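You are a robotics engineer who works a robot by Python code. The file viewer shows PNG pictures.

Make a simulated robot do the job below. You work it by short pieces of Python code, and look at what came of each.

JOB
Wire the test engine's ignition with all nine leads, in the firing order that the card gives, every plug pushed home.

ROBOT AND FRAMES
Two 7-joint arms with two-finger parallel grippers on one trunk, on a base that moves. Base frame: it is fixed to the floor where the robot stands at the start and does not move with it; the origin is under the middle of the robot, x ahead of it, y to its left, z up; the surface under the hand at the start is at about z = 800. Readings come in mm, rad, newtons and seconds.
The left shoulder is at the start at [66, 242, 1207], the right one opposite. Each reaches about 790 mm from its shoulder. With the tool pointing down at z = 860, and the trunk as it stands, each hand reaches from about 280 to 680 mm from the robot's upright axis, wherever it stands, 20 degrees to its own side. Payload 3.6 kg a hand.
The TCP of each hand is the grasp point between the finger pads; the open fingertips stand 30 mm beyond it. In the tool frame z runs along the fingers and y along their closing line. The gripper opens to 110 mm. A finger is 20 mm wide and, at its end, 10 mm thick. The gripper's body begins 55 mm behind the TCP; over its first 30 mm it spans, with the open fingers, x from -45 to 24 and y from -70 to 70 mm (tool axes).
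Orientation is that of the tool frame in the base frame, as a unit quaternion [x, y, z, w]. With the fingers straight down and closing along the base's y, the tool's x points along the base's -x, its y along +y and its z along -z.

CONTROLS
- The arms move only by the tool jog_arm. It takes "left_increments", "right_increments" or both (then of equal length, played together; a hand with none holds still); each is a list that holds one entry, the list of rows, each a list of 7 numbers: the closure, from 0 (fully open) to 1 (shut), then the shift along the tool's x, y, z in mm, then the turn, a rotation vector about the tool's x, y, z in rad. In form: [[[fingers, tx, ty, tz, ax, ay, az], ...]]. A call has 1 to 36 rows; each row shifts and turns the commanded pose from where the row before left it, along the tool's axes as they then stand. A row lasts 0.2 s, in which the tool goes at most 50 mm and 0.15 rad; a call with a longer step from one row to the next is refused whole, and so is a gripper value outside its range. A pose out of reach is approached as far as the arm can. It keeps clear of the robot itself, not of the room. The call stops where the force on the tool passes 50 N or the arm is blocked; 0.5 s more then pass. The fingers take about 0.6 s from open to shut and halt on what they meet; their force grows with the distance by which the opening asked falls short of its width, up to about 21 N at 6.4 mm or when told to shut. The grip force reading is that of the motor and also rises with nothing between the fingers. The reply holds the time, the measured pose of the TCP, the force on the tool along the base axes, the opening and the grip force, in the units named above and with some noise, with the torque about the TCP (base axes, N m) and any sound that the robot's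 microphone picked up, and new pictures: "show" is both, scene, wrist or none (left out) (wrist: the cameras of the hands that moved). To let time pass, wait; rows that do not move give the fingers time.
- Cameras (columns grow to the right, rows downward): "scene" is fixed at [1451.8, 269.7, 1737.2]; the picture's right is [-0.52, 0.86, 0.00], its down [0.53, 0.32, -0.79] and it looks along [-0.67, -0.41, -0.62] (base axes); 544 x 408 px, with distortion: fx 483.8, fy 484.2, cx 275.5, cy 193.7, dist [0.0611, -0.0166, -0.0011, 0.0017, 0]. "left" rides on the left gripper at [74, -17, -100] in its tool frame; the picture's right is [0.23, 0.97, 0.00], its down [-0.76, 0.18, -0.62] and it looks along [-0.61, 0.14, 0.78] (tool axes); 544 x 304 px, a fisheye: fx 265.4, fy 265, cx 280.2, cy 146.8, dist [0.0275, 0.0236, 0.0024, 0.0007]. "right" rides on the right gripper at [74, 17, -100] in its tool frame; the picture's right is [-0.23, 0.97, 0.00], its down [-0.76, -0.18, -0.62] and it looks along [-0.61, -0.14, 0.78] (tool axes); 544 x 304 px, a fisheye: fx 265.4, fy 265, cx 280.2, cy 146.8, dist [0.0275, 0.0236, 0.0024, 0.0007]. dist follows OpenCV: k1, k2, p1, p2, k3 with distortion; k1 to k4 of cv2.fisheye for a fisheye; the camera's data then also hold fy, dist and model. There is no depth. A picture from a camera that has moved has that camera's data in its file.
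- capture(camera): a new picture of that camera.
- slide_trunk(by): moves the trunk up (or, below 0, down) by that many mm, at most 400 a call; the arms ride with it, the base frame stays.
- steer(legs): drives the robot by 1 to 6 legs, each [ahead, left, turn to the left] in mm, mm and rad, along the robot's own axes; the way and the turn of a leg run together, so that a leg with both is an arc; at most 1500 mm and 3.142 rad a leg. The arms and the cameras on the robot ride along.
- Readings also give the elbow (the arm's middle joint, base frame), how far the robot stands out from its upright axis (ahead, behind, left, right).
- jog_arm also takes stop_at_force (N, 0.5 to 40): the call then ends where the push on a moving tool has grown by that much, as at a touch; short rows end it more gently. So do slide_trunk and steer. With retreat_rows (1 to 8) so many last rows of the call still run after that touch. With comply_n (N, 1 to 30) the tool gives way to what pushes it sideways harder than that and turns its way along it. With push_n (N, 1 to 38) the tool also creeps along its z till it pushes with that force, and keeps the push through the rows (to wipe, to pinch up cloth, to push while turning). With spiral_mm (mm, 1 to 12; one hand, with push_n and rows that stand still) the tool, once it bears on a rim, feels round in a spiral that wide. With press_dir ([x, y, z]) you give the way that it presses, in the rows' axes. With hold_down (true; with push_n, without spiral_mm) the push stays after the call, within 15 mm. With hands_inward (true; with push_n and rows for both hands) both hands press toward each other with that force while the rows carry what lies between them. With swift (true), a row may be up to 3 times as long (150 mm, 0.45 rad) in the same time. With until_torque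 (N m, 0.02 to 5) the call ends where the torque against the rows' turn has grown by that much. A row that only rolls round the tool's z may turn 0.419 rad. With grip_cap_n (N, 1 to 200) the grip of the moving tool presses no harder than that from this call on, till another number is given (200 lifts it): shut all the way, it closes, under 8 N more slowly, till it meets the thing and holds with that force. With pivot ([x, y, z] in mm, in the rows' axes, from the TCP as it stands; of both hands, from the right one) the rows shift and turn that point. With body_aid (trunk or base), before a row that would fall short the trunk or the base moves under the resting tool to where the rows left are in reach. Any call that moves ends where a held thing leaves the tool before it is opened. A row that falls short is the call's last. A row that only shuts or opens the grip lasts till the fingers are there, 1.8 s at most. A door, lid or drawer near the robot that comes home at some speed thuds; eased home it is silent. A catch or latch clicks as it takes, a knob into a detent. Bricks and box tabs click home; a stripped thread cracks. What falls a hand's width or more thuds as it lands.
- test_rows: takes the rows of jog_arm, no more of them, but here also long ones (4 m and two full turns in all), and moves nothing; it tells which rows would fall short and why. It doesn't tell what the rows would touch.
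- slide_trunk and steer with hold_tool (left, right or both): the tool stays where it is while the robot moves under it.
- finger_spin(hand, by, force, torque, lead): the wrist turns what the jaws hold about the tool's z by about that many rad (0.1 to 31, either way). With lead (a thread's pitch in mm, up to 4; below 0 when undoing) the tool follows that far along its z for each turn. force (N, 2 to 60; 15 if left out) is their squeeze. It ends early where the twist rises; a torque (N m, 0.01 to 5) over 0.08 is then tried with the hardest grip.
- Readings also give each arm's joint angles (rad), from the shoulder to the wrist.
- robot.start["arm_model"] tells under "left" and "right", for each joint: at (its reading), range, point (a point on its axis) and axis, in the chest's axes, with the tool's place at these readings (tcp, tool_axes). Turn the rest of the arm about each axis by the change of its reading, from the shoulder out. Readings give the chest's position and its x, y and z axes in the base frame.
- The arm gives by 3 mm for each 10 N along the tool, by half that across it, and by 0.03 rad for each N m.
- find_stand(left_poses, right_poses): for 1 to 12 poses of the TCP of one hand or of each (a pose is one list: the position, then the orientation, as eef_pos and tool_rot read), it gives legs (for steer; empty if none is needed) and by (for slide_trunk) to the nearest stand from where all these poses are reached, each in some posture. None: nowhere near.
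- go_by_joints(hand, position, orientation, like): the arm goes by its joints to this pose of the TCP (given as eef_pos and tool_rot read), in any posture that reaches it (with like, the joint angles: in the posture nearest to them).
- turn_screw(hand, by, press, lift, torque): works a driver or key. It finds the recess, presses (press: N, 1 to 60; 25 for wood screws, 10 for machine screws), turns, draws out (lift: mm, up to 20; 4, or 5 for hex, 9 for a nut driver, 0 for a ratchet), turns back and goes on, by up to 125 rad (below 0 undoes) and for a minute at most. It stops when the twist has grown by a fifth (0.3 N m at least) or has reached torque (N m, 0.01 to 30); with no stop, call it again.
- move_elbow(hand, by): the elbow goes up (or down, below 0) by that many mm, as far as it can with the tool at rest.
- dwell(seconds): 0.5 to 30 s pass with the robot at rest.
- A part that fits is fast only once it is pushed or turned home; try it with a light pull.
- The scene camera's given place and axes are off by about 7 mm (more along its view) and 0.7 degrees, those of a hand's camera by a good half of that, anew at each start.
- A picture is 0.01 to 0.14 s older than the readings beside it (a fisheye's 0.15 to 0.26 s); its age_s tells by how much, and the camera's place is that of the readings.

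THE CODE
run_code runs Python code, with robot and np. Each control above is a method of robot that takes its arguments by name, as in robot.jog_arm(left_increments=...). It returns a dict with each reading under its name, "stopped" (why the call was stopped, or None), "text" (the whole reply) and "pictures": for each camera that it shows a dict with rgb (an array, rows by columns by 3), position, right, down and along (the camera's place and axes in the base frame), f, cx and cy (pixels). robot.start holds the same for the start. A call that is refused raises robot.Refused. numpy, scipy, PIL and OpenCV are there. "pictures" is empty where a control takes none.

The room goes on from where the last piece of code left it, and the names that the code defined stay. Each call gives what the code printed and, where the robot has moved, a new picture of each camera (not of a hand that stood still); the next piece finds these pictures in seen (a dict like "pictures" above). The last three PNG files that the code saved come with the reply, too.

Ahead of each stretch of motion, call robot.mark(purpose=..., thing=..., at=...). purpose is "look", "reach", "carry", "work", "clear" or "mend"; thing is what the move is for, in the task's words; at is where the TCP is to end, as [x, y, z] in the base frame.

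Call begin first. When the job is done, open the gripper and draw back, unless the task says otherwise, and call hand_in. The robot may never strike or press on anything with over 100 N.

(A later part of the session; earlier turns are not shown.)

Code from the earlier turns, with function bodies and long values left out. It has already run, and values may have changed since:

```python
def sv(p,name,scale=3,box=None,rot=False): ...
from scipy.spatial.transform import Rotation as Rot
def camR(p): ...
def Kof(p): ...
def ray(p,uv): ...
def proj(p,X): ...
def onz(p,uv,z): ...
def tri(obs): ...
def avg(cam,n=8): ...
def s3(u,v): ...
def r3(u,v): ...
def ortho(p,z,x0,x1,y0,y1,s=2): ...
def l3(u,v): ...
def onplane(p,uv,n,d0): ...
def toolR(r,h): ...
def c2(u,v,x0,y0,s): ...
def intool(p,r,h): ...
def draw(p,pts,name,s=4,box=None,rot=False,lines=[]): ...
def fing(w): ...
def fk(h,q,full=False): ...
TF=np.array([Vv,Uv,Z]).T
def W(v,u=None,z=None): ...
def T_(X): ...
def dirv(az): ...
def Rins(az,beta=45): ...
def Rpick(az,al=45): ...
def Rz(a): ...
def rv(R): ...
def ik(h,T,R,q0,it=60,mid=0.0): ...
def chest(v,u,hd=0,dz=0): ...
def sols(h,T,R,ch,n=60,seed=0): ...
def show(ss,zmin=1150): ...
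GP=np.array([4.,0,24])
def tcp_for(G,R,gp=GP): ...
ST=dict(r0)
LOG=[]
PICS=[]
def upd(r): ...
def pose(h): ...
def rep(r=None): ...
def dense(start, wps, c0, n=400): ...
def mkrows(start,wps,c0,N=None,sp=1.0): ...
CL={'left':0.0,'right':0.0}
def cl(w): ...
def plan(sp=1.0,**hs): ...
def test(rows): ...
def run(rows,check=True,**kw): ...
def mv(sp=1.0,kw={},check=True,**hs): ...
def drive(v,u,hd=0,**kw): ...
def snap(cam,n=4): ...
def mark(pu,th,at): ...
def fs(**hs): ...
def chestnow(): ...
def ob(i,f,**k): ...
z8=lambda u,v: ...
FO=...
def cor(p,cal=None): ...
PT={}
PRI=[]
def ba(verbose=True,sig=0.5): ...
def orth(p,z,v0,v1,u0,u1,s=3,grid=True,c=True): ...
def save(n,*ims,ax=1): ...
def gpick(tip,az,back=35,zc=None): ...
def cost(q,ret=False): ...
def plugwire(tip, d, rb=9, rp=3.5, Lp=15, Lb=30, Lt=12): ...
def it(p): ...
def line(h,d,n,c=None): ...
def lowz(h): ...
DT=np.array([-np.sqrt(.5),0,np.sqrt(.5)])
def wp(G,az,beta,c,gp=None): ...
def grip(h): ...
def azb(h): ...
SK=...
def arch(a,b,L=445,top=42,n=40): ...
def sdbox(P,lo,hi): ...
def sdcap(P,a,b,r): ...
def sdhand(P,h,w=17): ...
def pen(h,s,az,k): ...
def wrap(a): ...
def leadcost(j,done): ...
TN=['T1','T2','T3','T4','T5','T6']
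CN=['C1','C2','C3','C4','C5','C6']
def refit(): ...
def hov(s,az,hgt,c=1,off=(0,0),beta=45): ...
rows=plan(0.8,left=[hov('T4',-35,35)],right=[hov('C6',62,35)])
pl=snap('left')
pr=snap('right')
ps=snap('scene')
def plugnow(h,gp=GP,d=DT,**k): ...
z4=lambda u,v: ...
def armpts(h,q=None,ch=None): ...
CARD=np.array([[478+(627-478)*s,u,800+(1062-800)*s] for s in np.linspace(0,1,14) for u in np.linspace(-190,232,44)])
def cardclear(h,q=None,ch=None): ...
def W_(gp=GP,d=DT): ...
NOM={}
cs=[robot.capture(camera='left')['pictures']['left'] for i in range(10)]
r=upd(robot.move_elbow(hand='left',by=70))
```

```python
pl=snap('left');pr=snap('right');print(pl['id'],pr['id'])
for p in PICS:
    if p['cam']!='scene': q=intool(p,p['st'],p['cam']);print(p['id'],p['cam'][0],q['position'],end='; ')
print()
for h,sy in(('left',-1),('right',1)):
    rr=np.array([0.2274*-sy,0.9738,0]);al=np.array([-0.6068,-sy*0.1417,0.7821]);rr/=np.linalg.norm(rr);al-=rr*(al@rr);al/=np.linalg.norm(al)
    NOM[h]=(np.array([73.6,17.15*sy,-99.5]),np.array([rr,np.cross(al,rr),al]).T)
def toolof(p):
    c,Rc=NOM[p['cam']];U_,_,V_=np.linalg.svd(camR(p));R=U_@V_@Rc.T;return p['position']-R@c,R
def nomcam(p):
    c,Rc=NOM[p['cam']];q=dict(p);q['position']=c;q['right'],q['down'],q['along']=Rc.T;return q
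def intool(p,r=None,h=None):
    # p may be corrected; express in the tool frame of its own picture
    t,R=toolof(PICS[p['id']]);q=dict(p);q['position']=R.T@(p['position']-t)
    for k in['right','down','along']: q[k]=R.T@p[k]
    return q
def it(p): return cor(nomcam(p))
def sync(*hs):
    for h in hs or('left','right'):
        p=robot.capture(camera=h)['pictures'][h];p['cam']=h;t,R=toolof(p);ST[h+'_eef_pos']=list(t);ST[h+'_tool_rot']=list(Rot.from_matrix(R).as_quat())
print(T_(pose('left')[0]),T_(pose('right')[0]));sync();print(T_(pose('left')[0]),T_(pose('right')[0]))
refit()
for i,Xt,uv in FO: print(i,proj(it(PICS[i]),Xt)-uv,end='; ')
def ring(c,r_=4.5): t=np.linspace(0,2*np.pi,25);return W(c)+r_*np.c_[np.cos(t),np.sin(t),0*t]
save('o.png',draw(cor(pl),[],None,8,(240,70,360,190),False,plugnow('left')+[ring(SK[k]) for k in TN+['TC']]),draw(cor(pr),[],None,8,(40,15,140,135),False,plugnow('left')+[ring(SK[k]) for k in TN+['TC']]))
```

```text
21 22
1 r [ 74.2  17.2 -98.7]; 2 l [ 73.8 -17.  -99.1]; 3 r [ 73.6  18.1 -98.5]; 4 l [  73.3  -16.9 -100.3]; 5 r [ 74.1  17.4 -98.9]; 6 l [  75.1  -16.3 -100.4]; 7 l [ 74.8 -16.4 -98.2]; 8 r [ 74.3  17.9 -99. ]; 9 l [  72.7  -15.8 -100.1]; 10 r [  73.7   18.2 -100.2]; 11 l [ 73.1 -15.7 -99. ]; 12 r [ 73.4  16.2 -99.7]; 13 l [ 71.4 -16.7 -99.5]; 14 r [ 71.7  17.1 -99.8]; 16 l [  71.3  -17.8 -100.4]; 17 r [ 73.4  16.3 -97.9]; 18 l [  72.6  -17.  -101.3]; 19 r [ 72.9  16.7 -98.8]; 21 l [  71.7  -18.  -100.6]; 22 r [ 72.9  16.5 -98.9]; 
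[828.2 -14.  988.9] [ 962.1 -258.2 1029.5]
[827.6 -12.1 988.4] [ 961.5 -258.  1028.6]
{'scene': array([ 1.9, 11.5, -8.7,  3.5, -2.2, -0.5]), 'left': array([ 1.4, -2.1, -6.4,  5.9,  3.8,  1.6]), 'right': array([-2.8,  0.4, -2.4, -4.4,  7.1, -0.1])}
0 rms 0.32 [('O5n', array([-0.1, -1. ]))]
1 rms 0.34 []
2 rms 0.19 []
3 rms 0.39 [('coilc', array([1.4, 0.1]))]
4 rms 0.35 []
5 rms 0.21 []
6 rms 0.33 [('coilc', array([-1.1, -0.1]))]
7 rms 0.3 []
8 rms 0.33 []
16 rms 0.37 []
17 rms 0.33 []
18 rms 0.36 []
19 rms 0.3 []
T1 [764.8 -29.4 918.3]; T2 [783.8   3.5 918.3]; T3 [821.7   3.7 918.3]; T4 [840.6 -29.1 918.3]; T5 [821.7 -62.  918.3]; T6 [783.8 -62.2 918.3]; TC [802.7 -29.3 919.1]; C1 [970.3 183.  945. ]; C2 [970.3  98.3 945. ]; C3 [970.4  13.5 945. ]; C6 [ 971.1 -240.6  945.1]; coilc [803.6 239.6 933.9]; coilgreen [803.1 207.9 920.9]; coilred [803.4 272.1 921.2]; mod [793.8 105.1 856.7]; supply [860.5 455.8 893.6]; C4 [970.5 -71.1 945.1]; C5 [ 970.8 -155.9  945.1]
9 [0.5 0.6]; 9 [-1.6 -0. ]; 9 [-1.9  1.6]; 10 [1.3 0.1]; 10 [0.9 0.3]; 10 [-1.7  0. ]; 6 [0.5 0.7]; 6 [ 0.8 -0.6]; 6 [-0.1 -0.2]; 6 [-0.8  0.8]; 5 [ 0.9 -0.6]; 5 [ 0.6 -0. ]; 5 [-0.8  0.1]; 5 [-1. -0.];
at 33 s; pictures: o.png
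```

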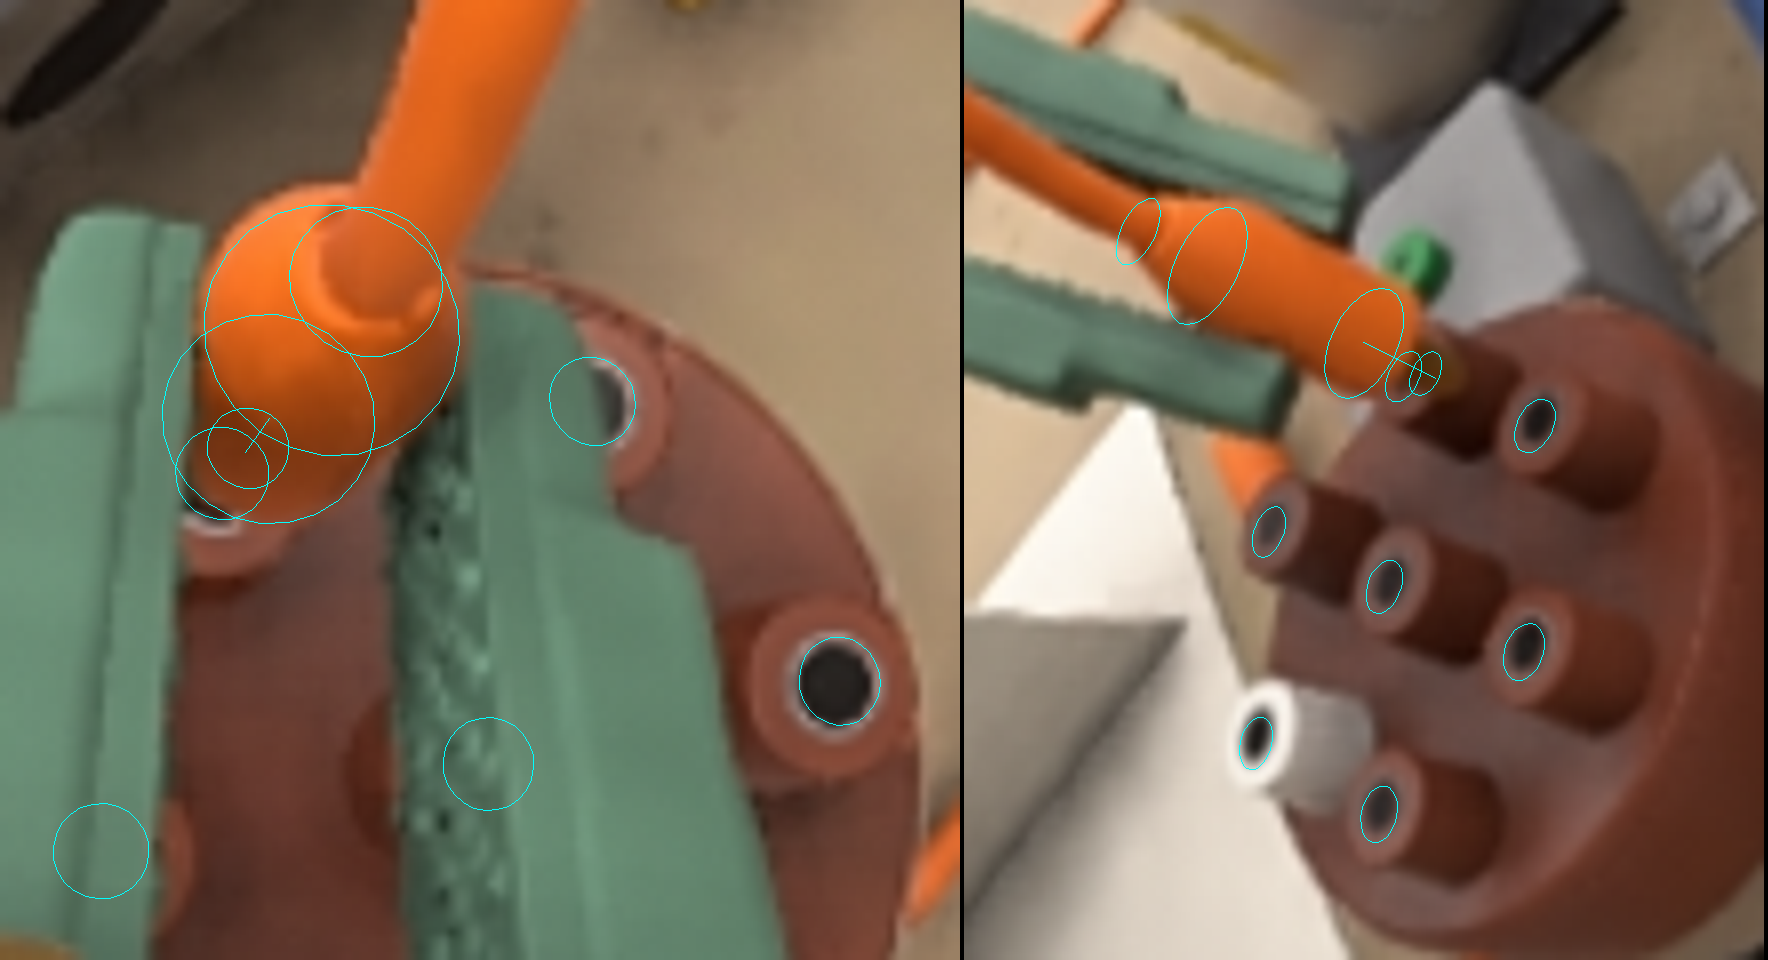

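```python
gc=grip('left');ST['left_eef_pos']=LOG[-1]['left_eef_pos'];ST['left_tool_rot']=LOG[-1]['left_tool_rot'];gr=grip('left');print(gc,gr,SK['T4'],azb('left'))
g=(gc+gr)/2;d=np.r_[SK['T4'][:2]-g[:2],0];print(d)
mark('work','orange lead plug',pose('left')[0]-[0,0,37])
rows=line('left',W(d)+[0,0,-10],1)+line('left',[0,0,-6],2)+line('left',[0,0,-24],12)
r=run({'left':rows},stop_at_force=6);rep(r);print(grip('left')-SK['T4'])
pl=snap('left');pr=snap('right');print(T_(toolof(pl)[0]))
save('o.png',draw(cor(pl),[],None,8,(240,70,360,190),False),draw(cor(pr),[],None,8,(40,15,140,135),False,[ring(SK[k]) for k in TN+['TC']]))
```

```text
[839.8 -27.7 974.2] [840.4 -29.6 974.7] [840.6 -29.1 918.3] (np.float64(-52.08925350192422), np.float64(44.70767717097428))
[ 0.6 -0.5  0. ]
STOPPED: stopped in row 12 (left hand): the force on the tool changed by as much as was asked; the commanded pose now lies on the row's line, as far along as the tool got
l tcp [829.3 -12.8 960.2] F [-0.1 -1.6  0.3] open 16.6 gf 21.3 el [ 612.7  308.8 1238.7] q [1.46, 0.82, -1.99, 1.83, -2.42, 0.39, 0.49]
r tcp [ 962.3 -258.4 1029.8] F [-0.2 -0.  -1.1] open 16.3 gf 21.3 el [ 650.8 -515.2 1203.2] q [1.32, 0.52, -1.4, 1.15, -1.6, 0.93, -0.94]
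base [ 331.9 -140. ] -0.51 chest [ 361.4 -141.8 1290.4] t 35.9
  > left joints allow a turn about the tool's z of: [4.189, -4.014]
  > stopped in row 12 (left hand): the force on the tool changed by as much as was asked; the commanded pose now lies on the row's line, as far along as the tool got
[ 0.8  0.6 27.9]
[827.1 -12.6 959.8]
at 36 s; pictures: scene, left, o.png
```

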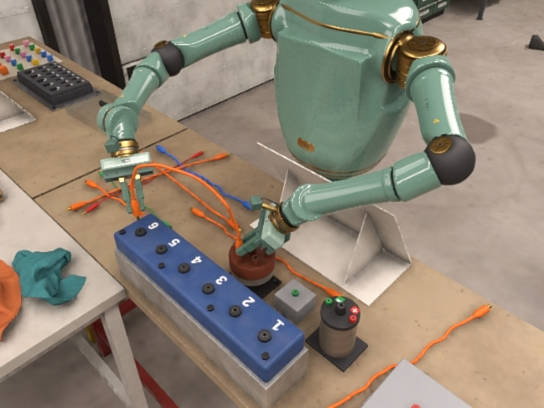

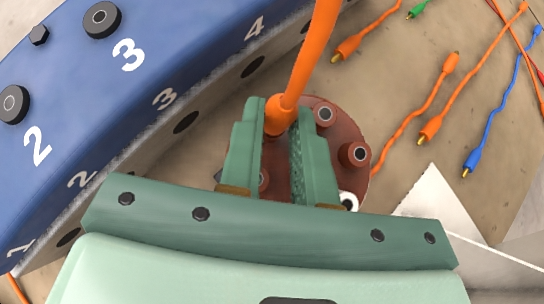

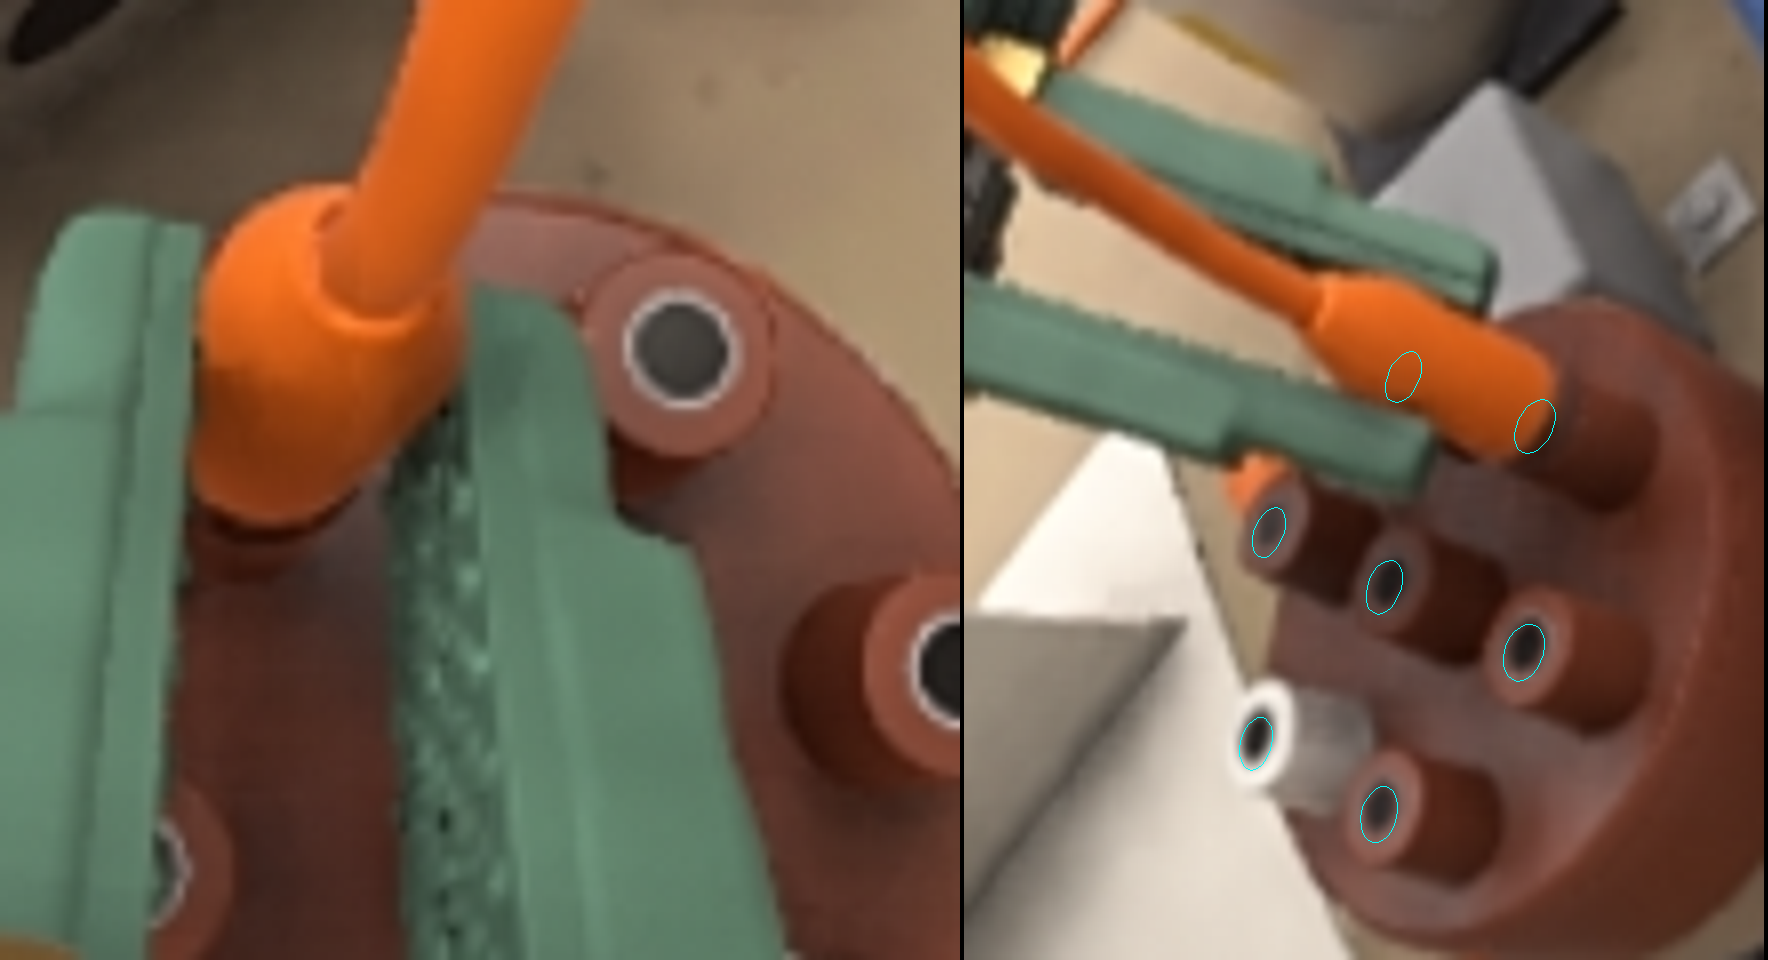

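```python
r=run({'left':line('left',[0,0,-16.5],11)},stop_at_force=20);rep(r);print(grip('left')-SK['T4'],ST['left_moment'])
pl=snap('left');pr=snap('right');print(T_(toolof(pl)[0]))
save('o.png',draw(cor(pl),[],None,8,(240,70,360,190),False),draw(cor(pr),[],None,8,(40,15,140,135),False))
```

```text
STOPPED: stopped in row 11 (left hand): the force on the tool changed by as much as was asked; the commanded pose now lies on the row's line, as far along as the tool got
l tcp [829.5 -12.7 954.7] F [-1.9  0.2  0.7] open 16.6 gf 21.0 el [ 614.3  306.4 1232.7] q [1.45, 0.81, -1.99, 1.81, -2.4, 0.37, 0.47]
r tcp [ 961.9 -257.9 1030.7] F [ 0.5  0.4 -0.5] open 16.3 gf 20.9 el [ 651.7 -518.2 1204.3] q [1.32, 0.52, -1.4, 1.15, -1.6, 0.93, -0.94]
base [ 332.  -140.1] -0.51 chest [ 359.4 -141.6 1291.1] t 38.6
  > left joints allow a turn about the tool's z of: [4.189, -4.014]
  > heard: snap
  > stopped in row 11 (left hand): the force on the tool changed by as much as was asked; the commanded pose now lies on the row's line, as far along as the tool got
[ 0.9  0.5 22.4] [-0.04, 0.06, -0.06]
[828.  -11.6 954.5]
at 39 s; pictures: scene, left, o.png
```

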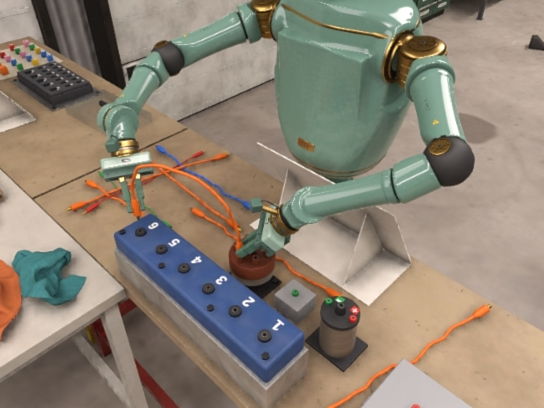

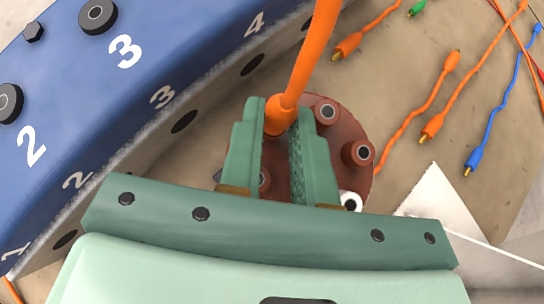

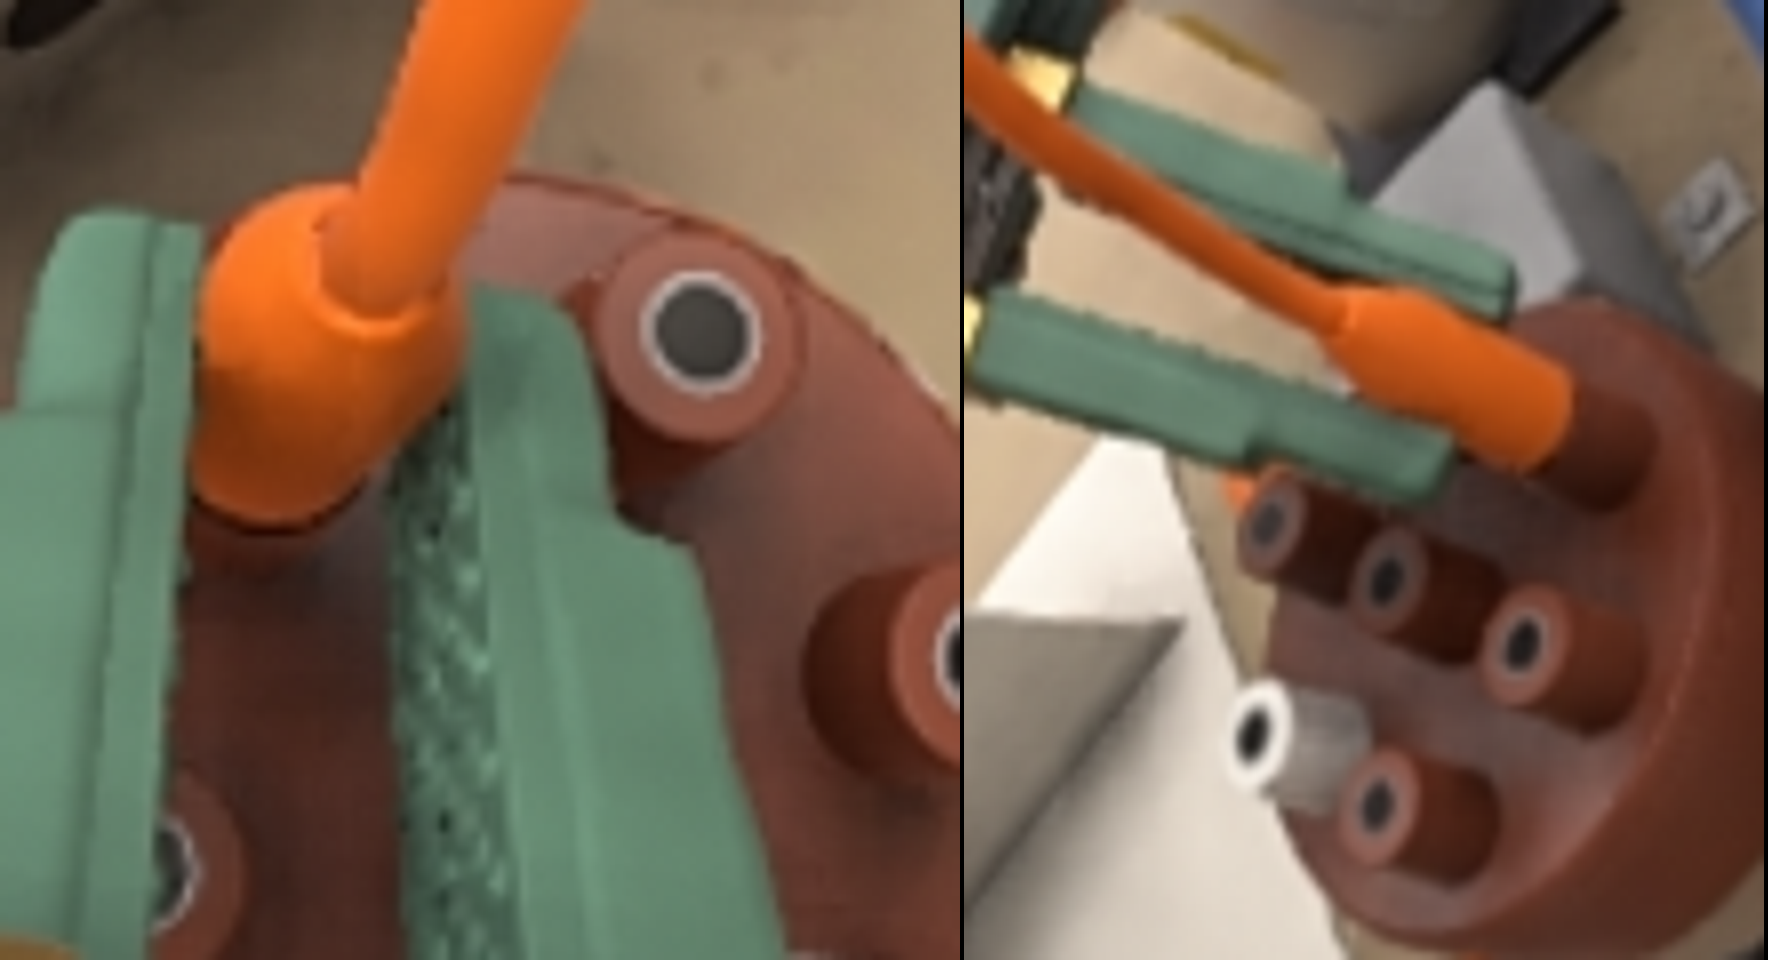

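```python
def tug(h,d=1.2):
    z0=pose(h)[0][2];f0=ST[h+'_wrist_force'][2]
    r=run({h:line(h,[0,0,d],1)+line(h,[0,0,0],2)},False)
    print('tug',h,'Fz',f0,'->',ST[h+'_wrist_force'][2],'dz',round(pose(h)[0][2]-z0,2),[l for l in r['text'].split('\n') if 'heard' in l or 'mean' in l]);return r
r=tug('left')
def gboth(h):
    p=robot.capture(camera=h)['pictures'][h];p['cam']=h;t,R=toolof(p);return (T_(t+R@GP)+grip(h))/2
def seat(h,s,off=(0,0),f=20,top=38,spiral=False):
    g=gboth(h);d=np.r_[SK[s][:2]+off-g[:2],0];dz=g[2]-SK[s][2]-top-2
    print('aim',d,round(dz,1));n=max(1,int(dz/12+.99))
    rows=line(h,W(d)+[0,0,-dz*.8],n)+line(h,[0,0,-dz*.2],1)
    r=run({h:rows},False)
    r=run({h:line(h,[0,0,-32],16)},False,stop_at_force=f)
    print(h,s,'grip over socket',grip(h)-SK[s],'F',T_(ST[h+'_wrist_force']),[l for l in r['text'].split('\n') if 'heard' in l],r['stopped']);return r
mark('work','orange lead plug',pose('right')[0]-[0,0,48])
r=seat('right','C6')
pl=snap('left');pr=snap('right');ps=snap('scene')
save('o.png',draw(cor(pr),[],None,8,(240,70,340,170),False),draw(cor(ps),[],None,10,(110,180,190,260),False))
```

```text
tug left Fz 0.7 -> -1.5 dz 0.2 ['left_mean force: [0.08, -2.19, -1.28]', 'right_mean force: [-0.25, -0.08, -0.8]']
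aim [ 0.5 -0.   0. ] 29.6
right C6 grip over socket [ 1.2 -0.7 31.2] F [ 1.2 -1.7  2.5] [] stopped in row 11 (right hand): the force on the tool changed by as much as was asked; the commanded pose now lies on the row's line, as far along as the tool got
at 43 s; pictures: scene, right, o.png
```

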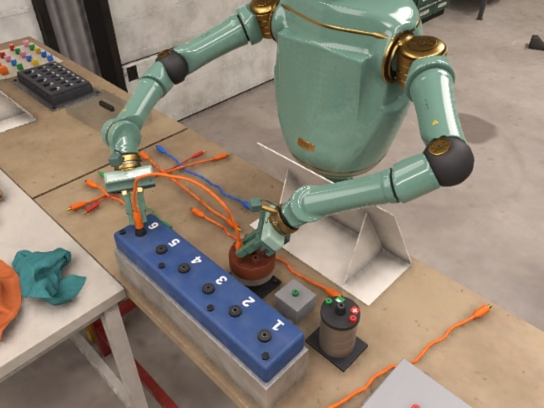

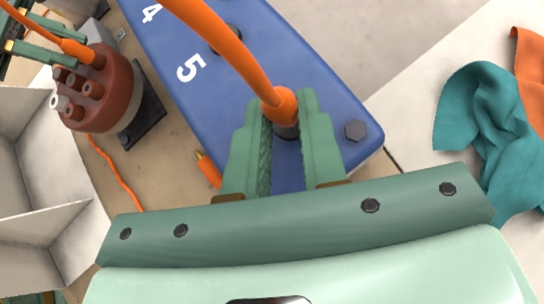

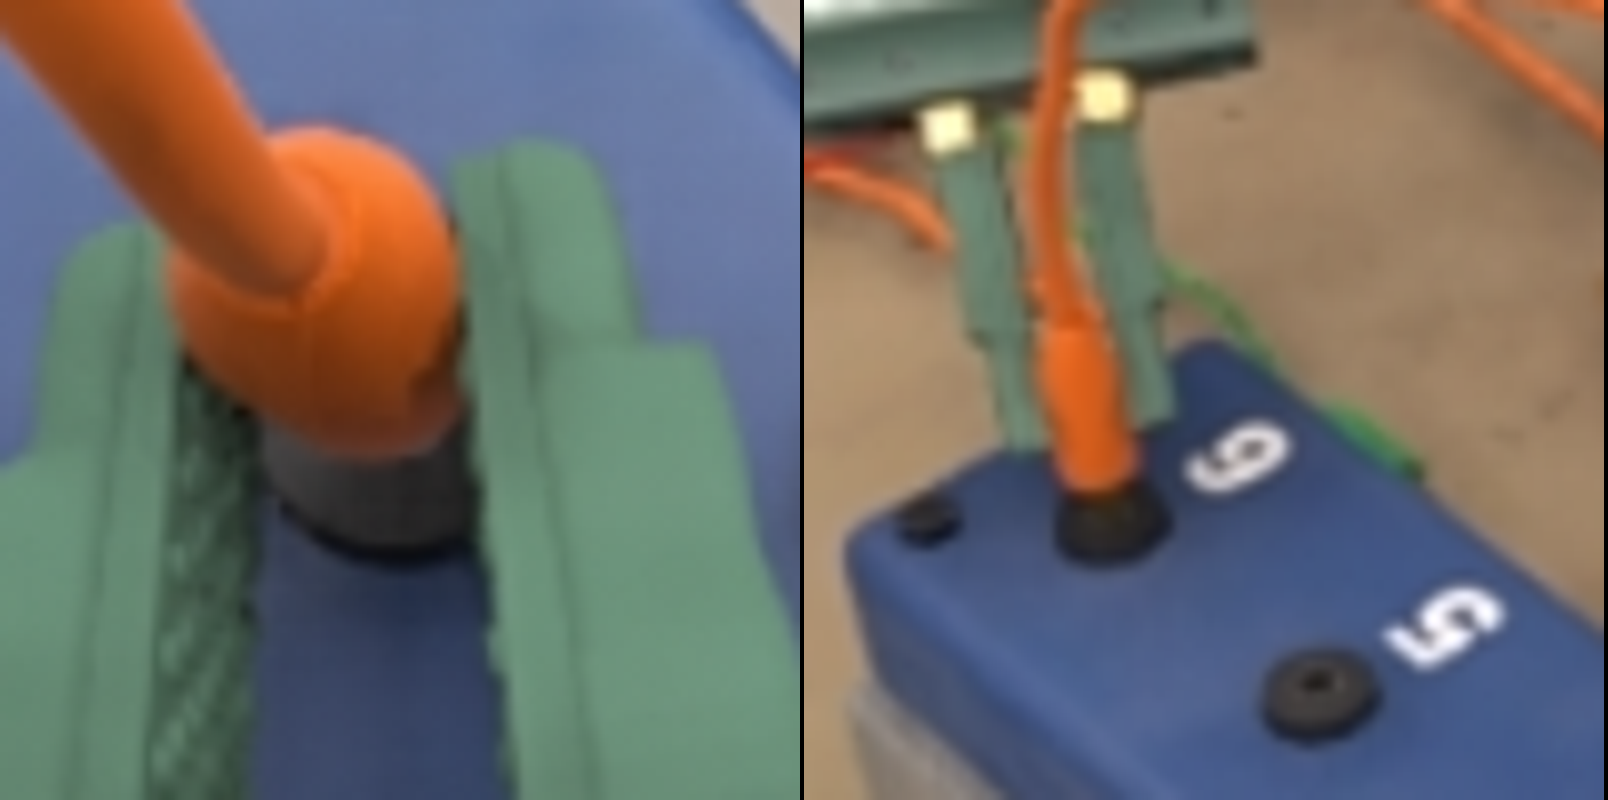

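```python
print(T_(PT['O2R']),T_(PT['O2L']),azb('right'),T_(toolof(pr)[0]),T_(pose('right')[0]),ST['right_moment'])
gp=GP+[0,0,0]
save('o.png',draw(cor(pr),[],None,10,(250,75,330,155),False,[ring(SK['C6'],15),ring(SK['C6'],4.5)]),draw(it(pr),[],None,10,(250,75,330,155),False,plugwire(GP+DT*37,DT,8.5)))
save('s.png',draw(cor(ps),[],None,16,(120,195,170,245),False,plugnow('right')+[ring(SK['C6'],15),ring(SK['C5'],15)]),draw(cor(PICS[19]),[],None,10,(250,75,330,155),False,[ring(SK['C6'],15),ring(SK['C6'],4.5)]))
sv(pl,'l.png',3)
```

```text
[ 754.7 -719.3  806.7] [ 777.5 -166.8  808.8] (np.float64(62.30617077331958), np.float64(45.62224025094312)) [ 961.9 -258.7  990.7] [ 963.  -258.9  990.2] [-0.06, -0.08, -0.04]
at 43 s; pictures: o.png, s.png, l.png
```

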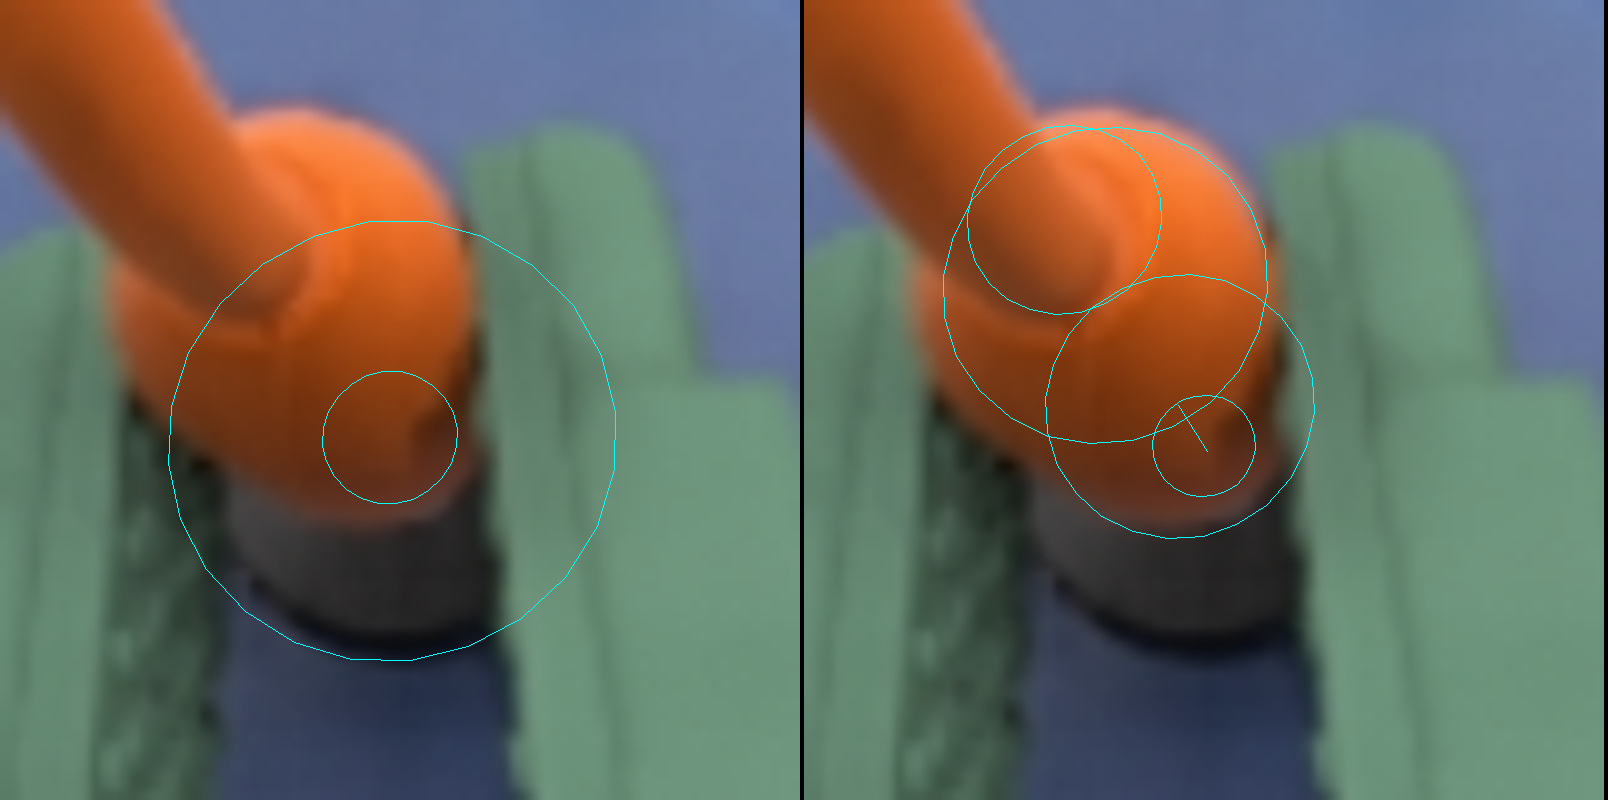

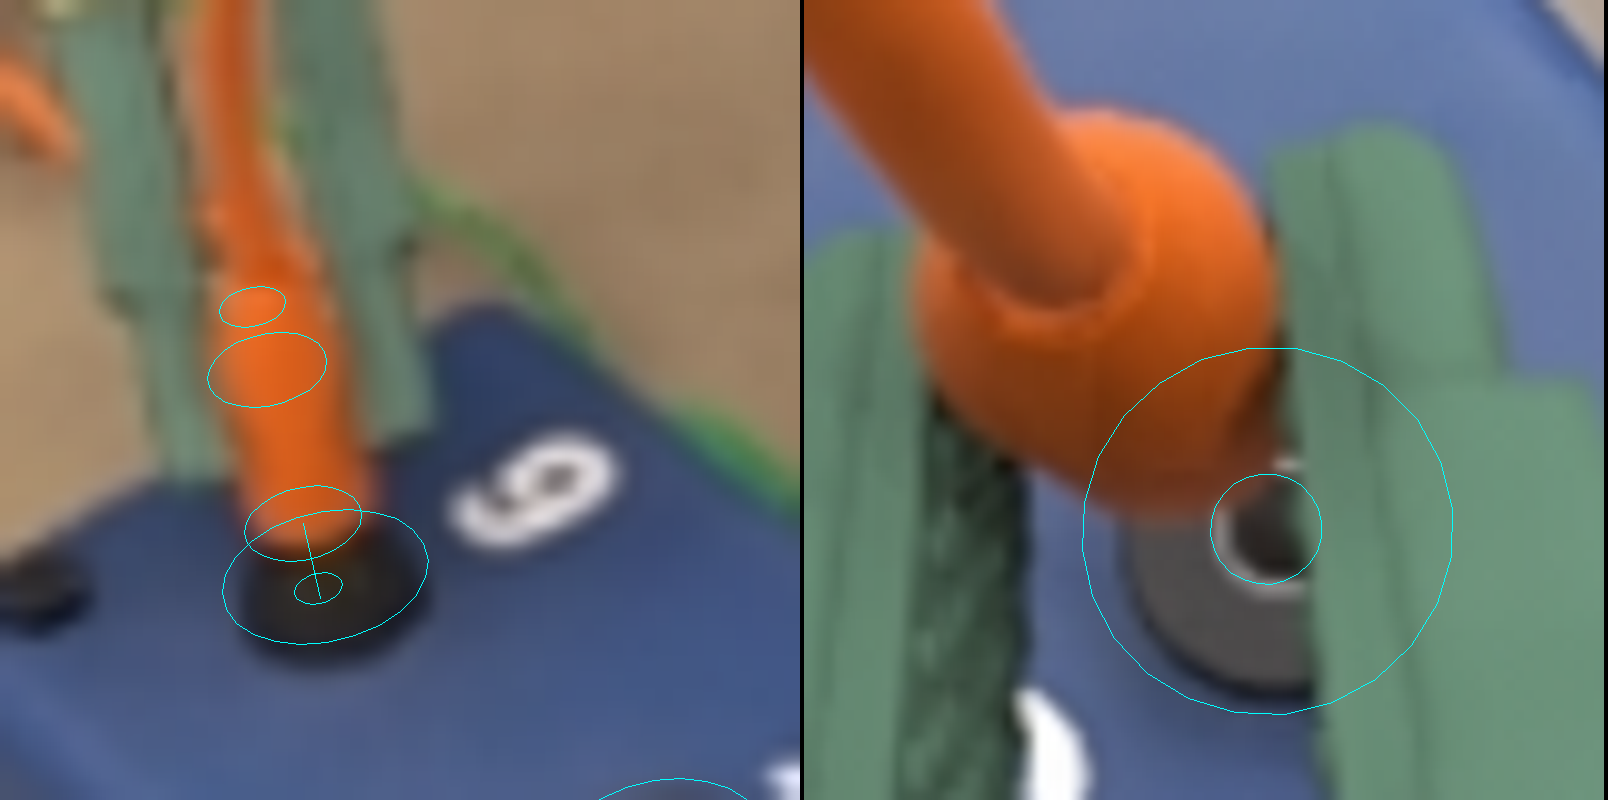

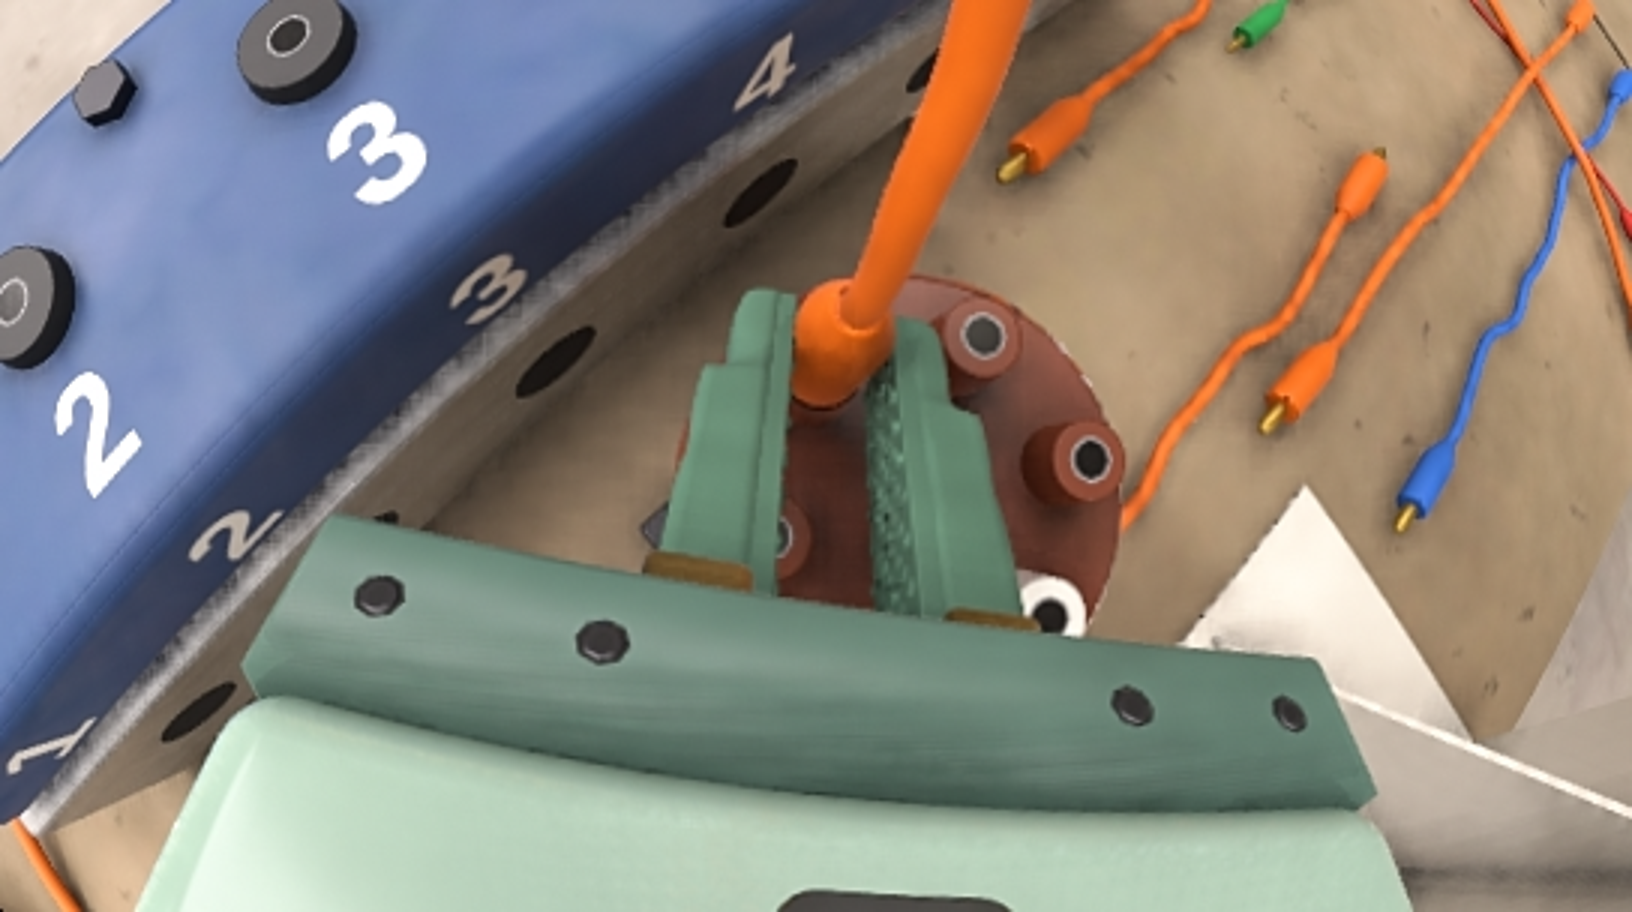

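```python
def heard(r): return [l for l in r['text'].split('\n') if not l.startswith(('left_','right_','clock','trunk travel','robot x','stands out','chest ','left joints','right joints'))]
def press(h,s,f=22,sp=3,n=3):
    R=pose(h)[1];d=R.T@[0,0,-1.]
    r=upd(robot.jog_arm(**{h+'_increments':[[[CL[h],0,0,0,0,0,0]]*n]},push_n=f,spiral_mm=sp,press_dir=list(map(float,d))))
    print(h,s,'grip over socket',grip(h)-SK[s],'F',T_(ST[h+'_wrist_force']),heard(r),'t',ST['clock']);return r
r=run({'right':line('right',W(0.1,-1.8,1.2),1)},False);print(grip('right')-SK['C6'])
r=press('right','C6')
pr=snap('right');ps=snap('scene')
save('o.png',draw(cor(pr),[],None,8,(240,70,340,170),False),draw(cor(ps),[],None,10,(110,180,190,260),False))
```

```text
[ 1.4 -2.9 31.8]
right C6 grip over socket [ 0.1 -3.4 22.6] F [-2.5  0.3  2.2] ['the right tool went since the first touch: [-0.3, -1.5, -7.0]', 'stopped in row 3 (right hand): it sank and bears again, or is held from two sides; the commanded pose is now the measured one'] t 47.8
at 48 s; pictures: scene, right, o.png
```

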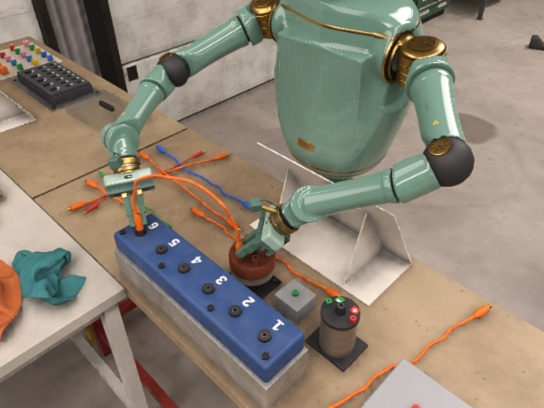

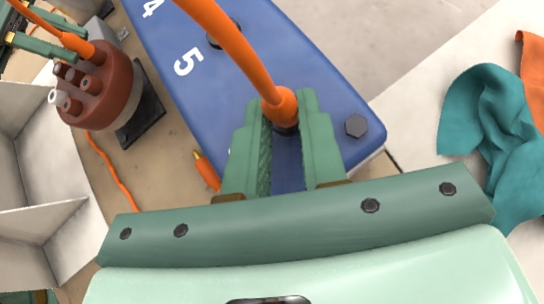

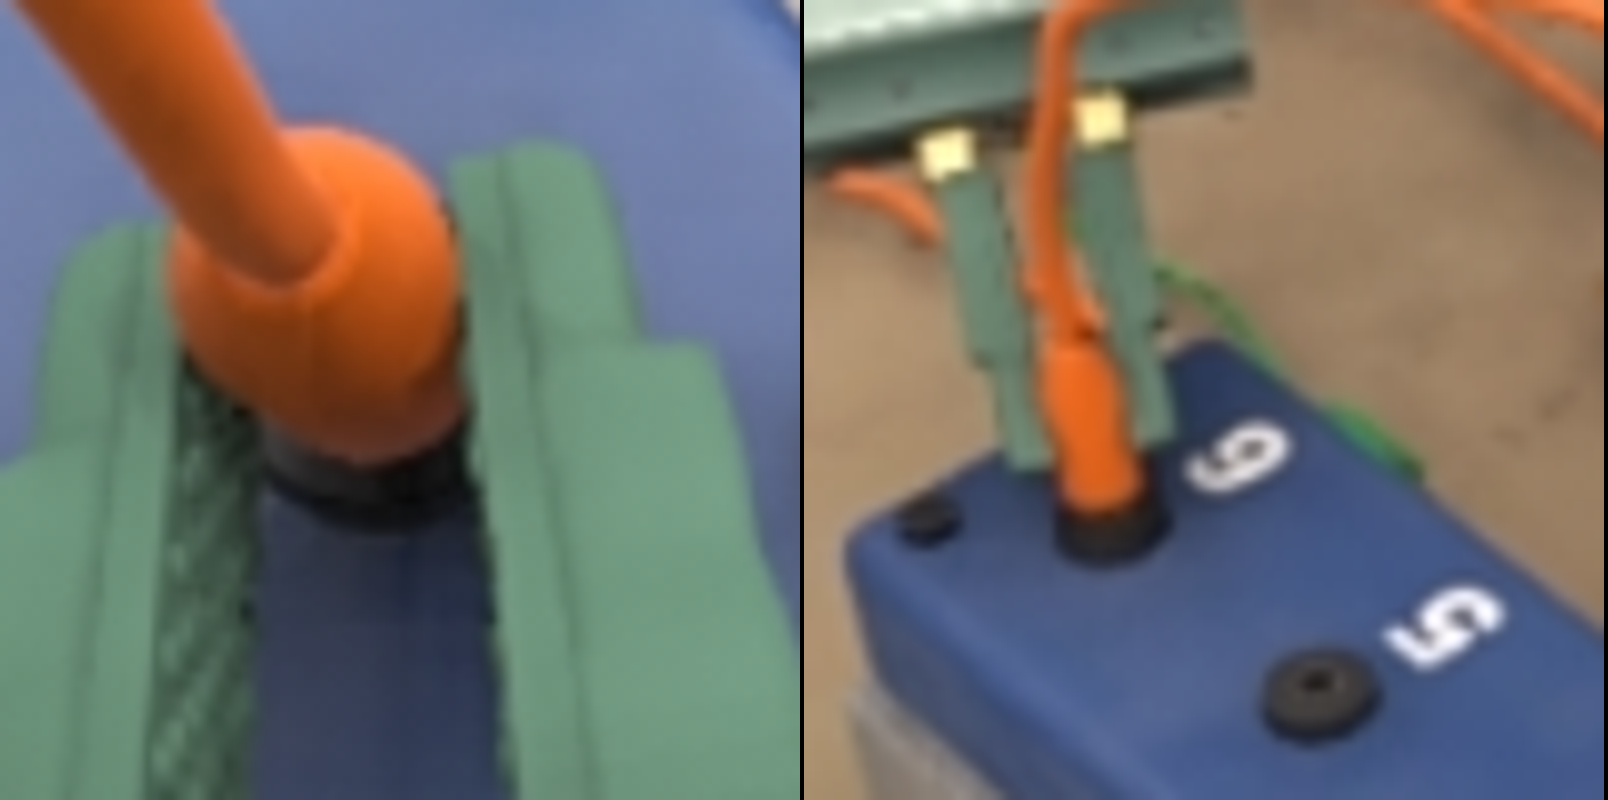

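```python
r=run({'right':line('right',W(0.4,0,-18),12)},False,stop_at_force=24);print(grip('right')-SK['C6'],T_(ST['right_wrist_force']),heard(r))
pr=snap('right');ps=snap('scene')
save('o.png',draw(cor(pr),[],None,8,(240,70,340,170),False),draw(cor(ps),[],None,10,(110,180,190,260),False))
```

```text
[ 0.2 -3.5 22.5] [-3.2 -0.7  2.9] ["stopped in row 10 (right hand): the force on the tool changed by as much as was asked; the commanded pose now lies on the row's line, as far along as the tool got"]
at 50 s; pictures: scene, o.png
```

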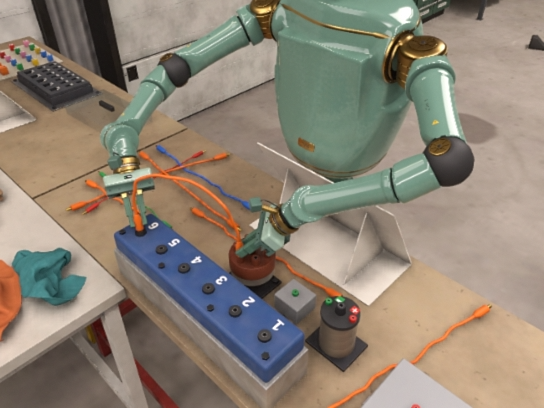

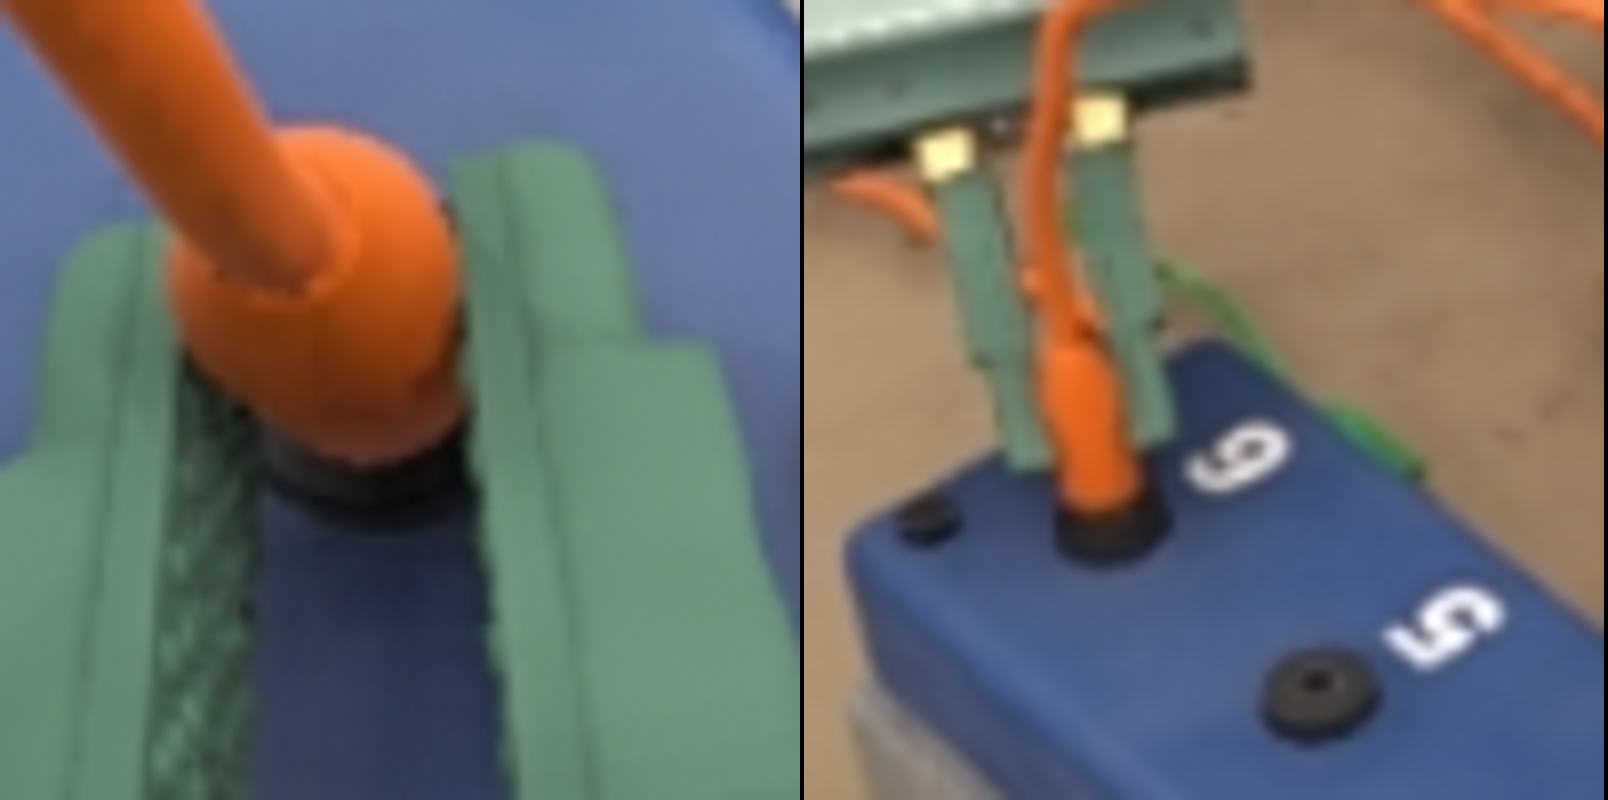

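```python
def meanF(h):
    k=h+'_mean force'
    return T_(LOG[-1][k] if k in LOG[-1] else ST[h+'_wrist_force'])
def comp(h,F):
    R=TF.T@pose(h)[1];return R@(np.array([.17,.17,.3])*(R.T@F))
def step(h,d,s):
    r=run({h:line(h,W(d),1)+line(h,[0,0,0],2)},False);print('moved',np.array(d),'grip',grip(h)-SK[s],'F',meanF(h),'M',np.round(T_(ST[h+'_moment']),2).tolist(),heard(r));return r
F=T_(ST['right_wrist_force'])
r=step('right',comp('right',F-[0,0,16]),'C6')
```

```text
moved [-0.2  0.5 -2.9] grip [-0.  -3.3 22.6] F [-4.6 -1.6  8.6] M [-0.06, 0.13, 0.02] []
at 51 s; pictures: scene
```

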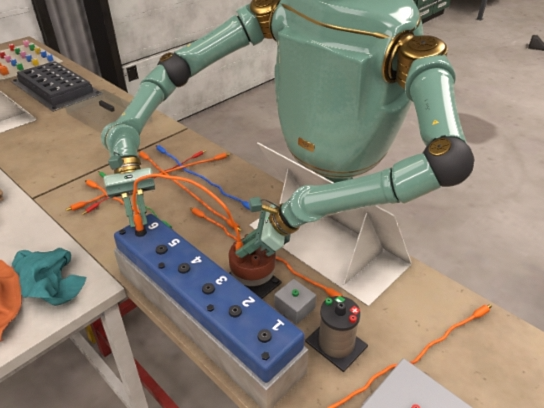

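```python
r=step('right',[-2.4,-0.8,-3],'C6')
```

```text
moved [-2.4 -0.8 -3. ] grip [-1.2 -2.7 23.6] F [ 0.7 -0.8 13.1] M [0.07, -0.08, -0.02] []
at 52 s; pictures: scene
```

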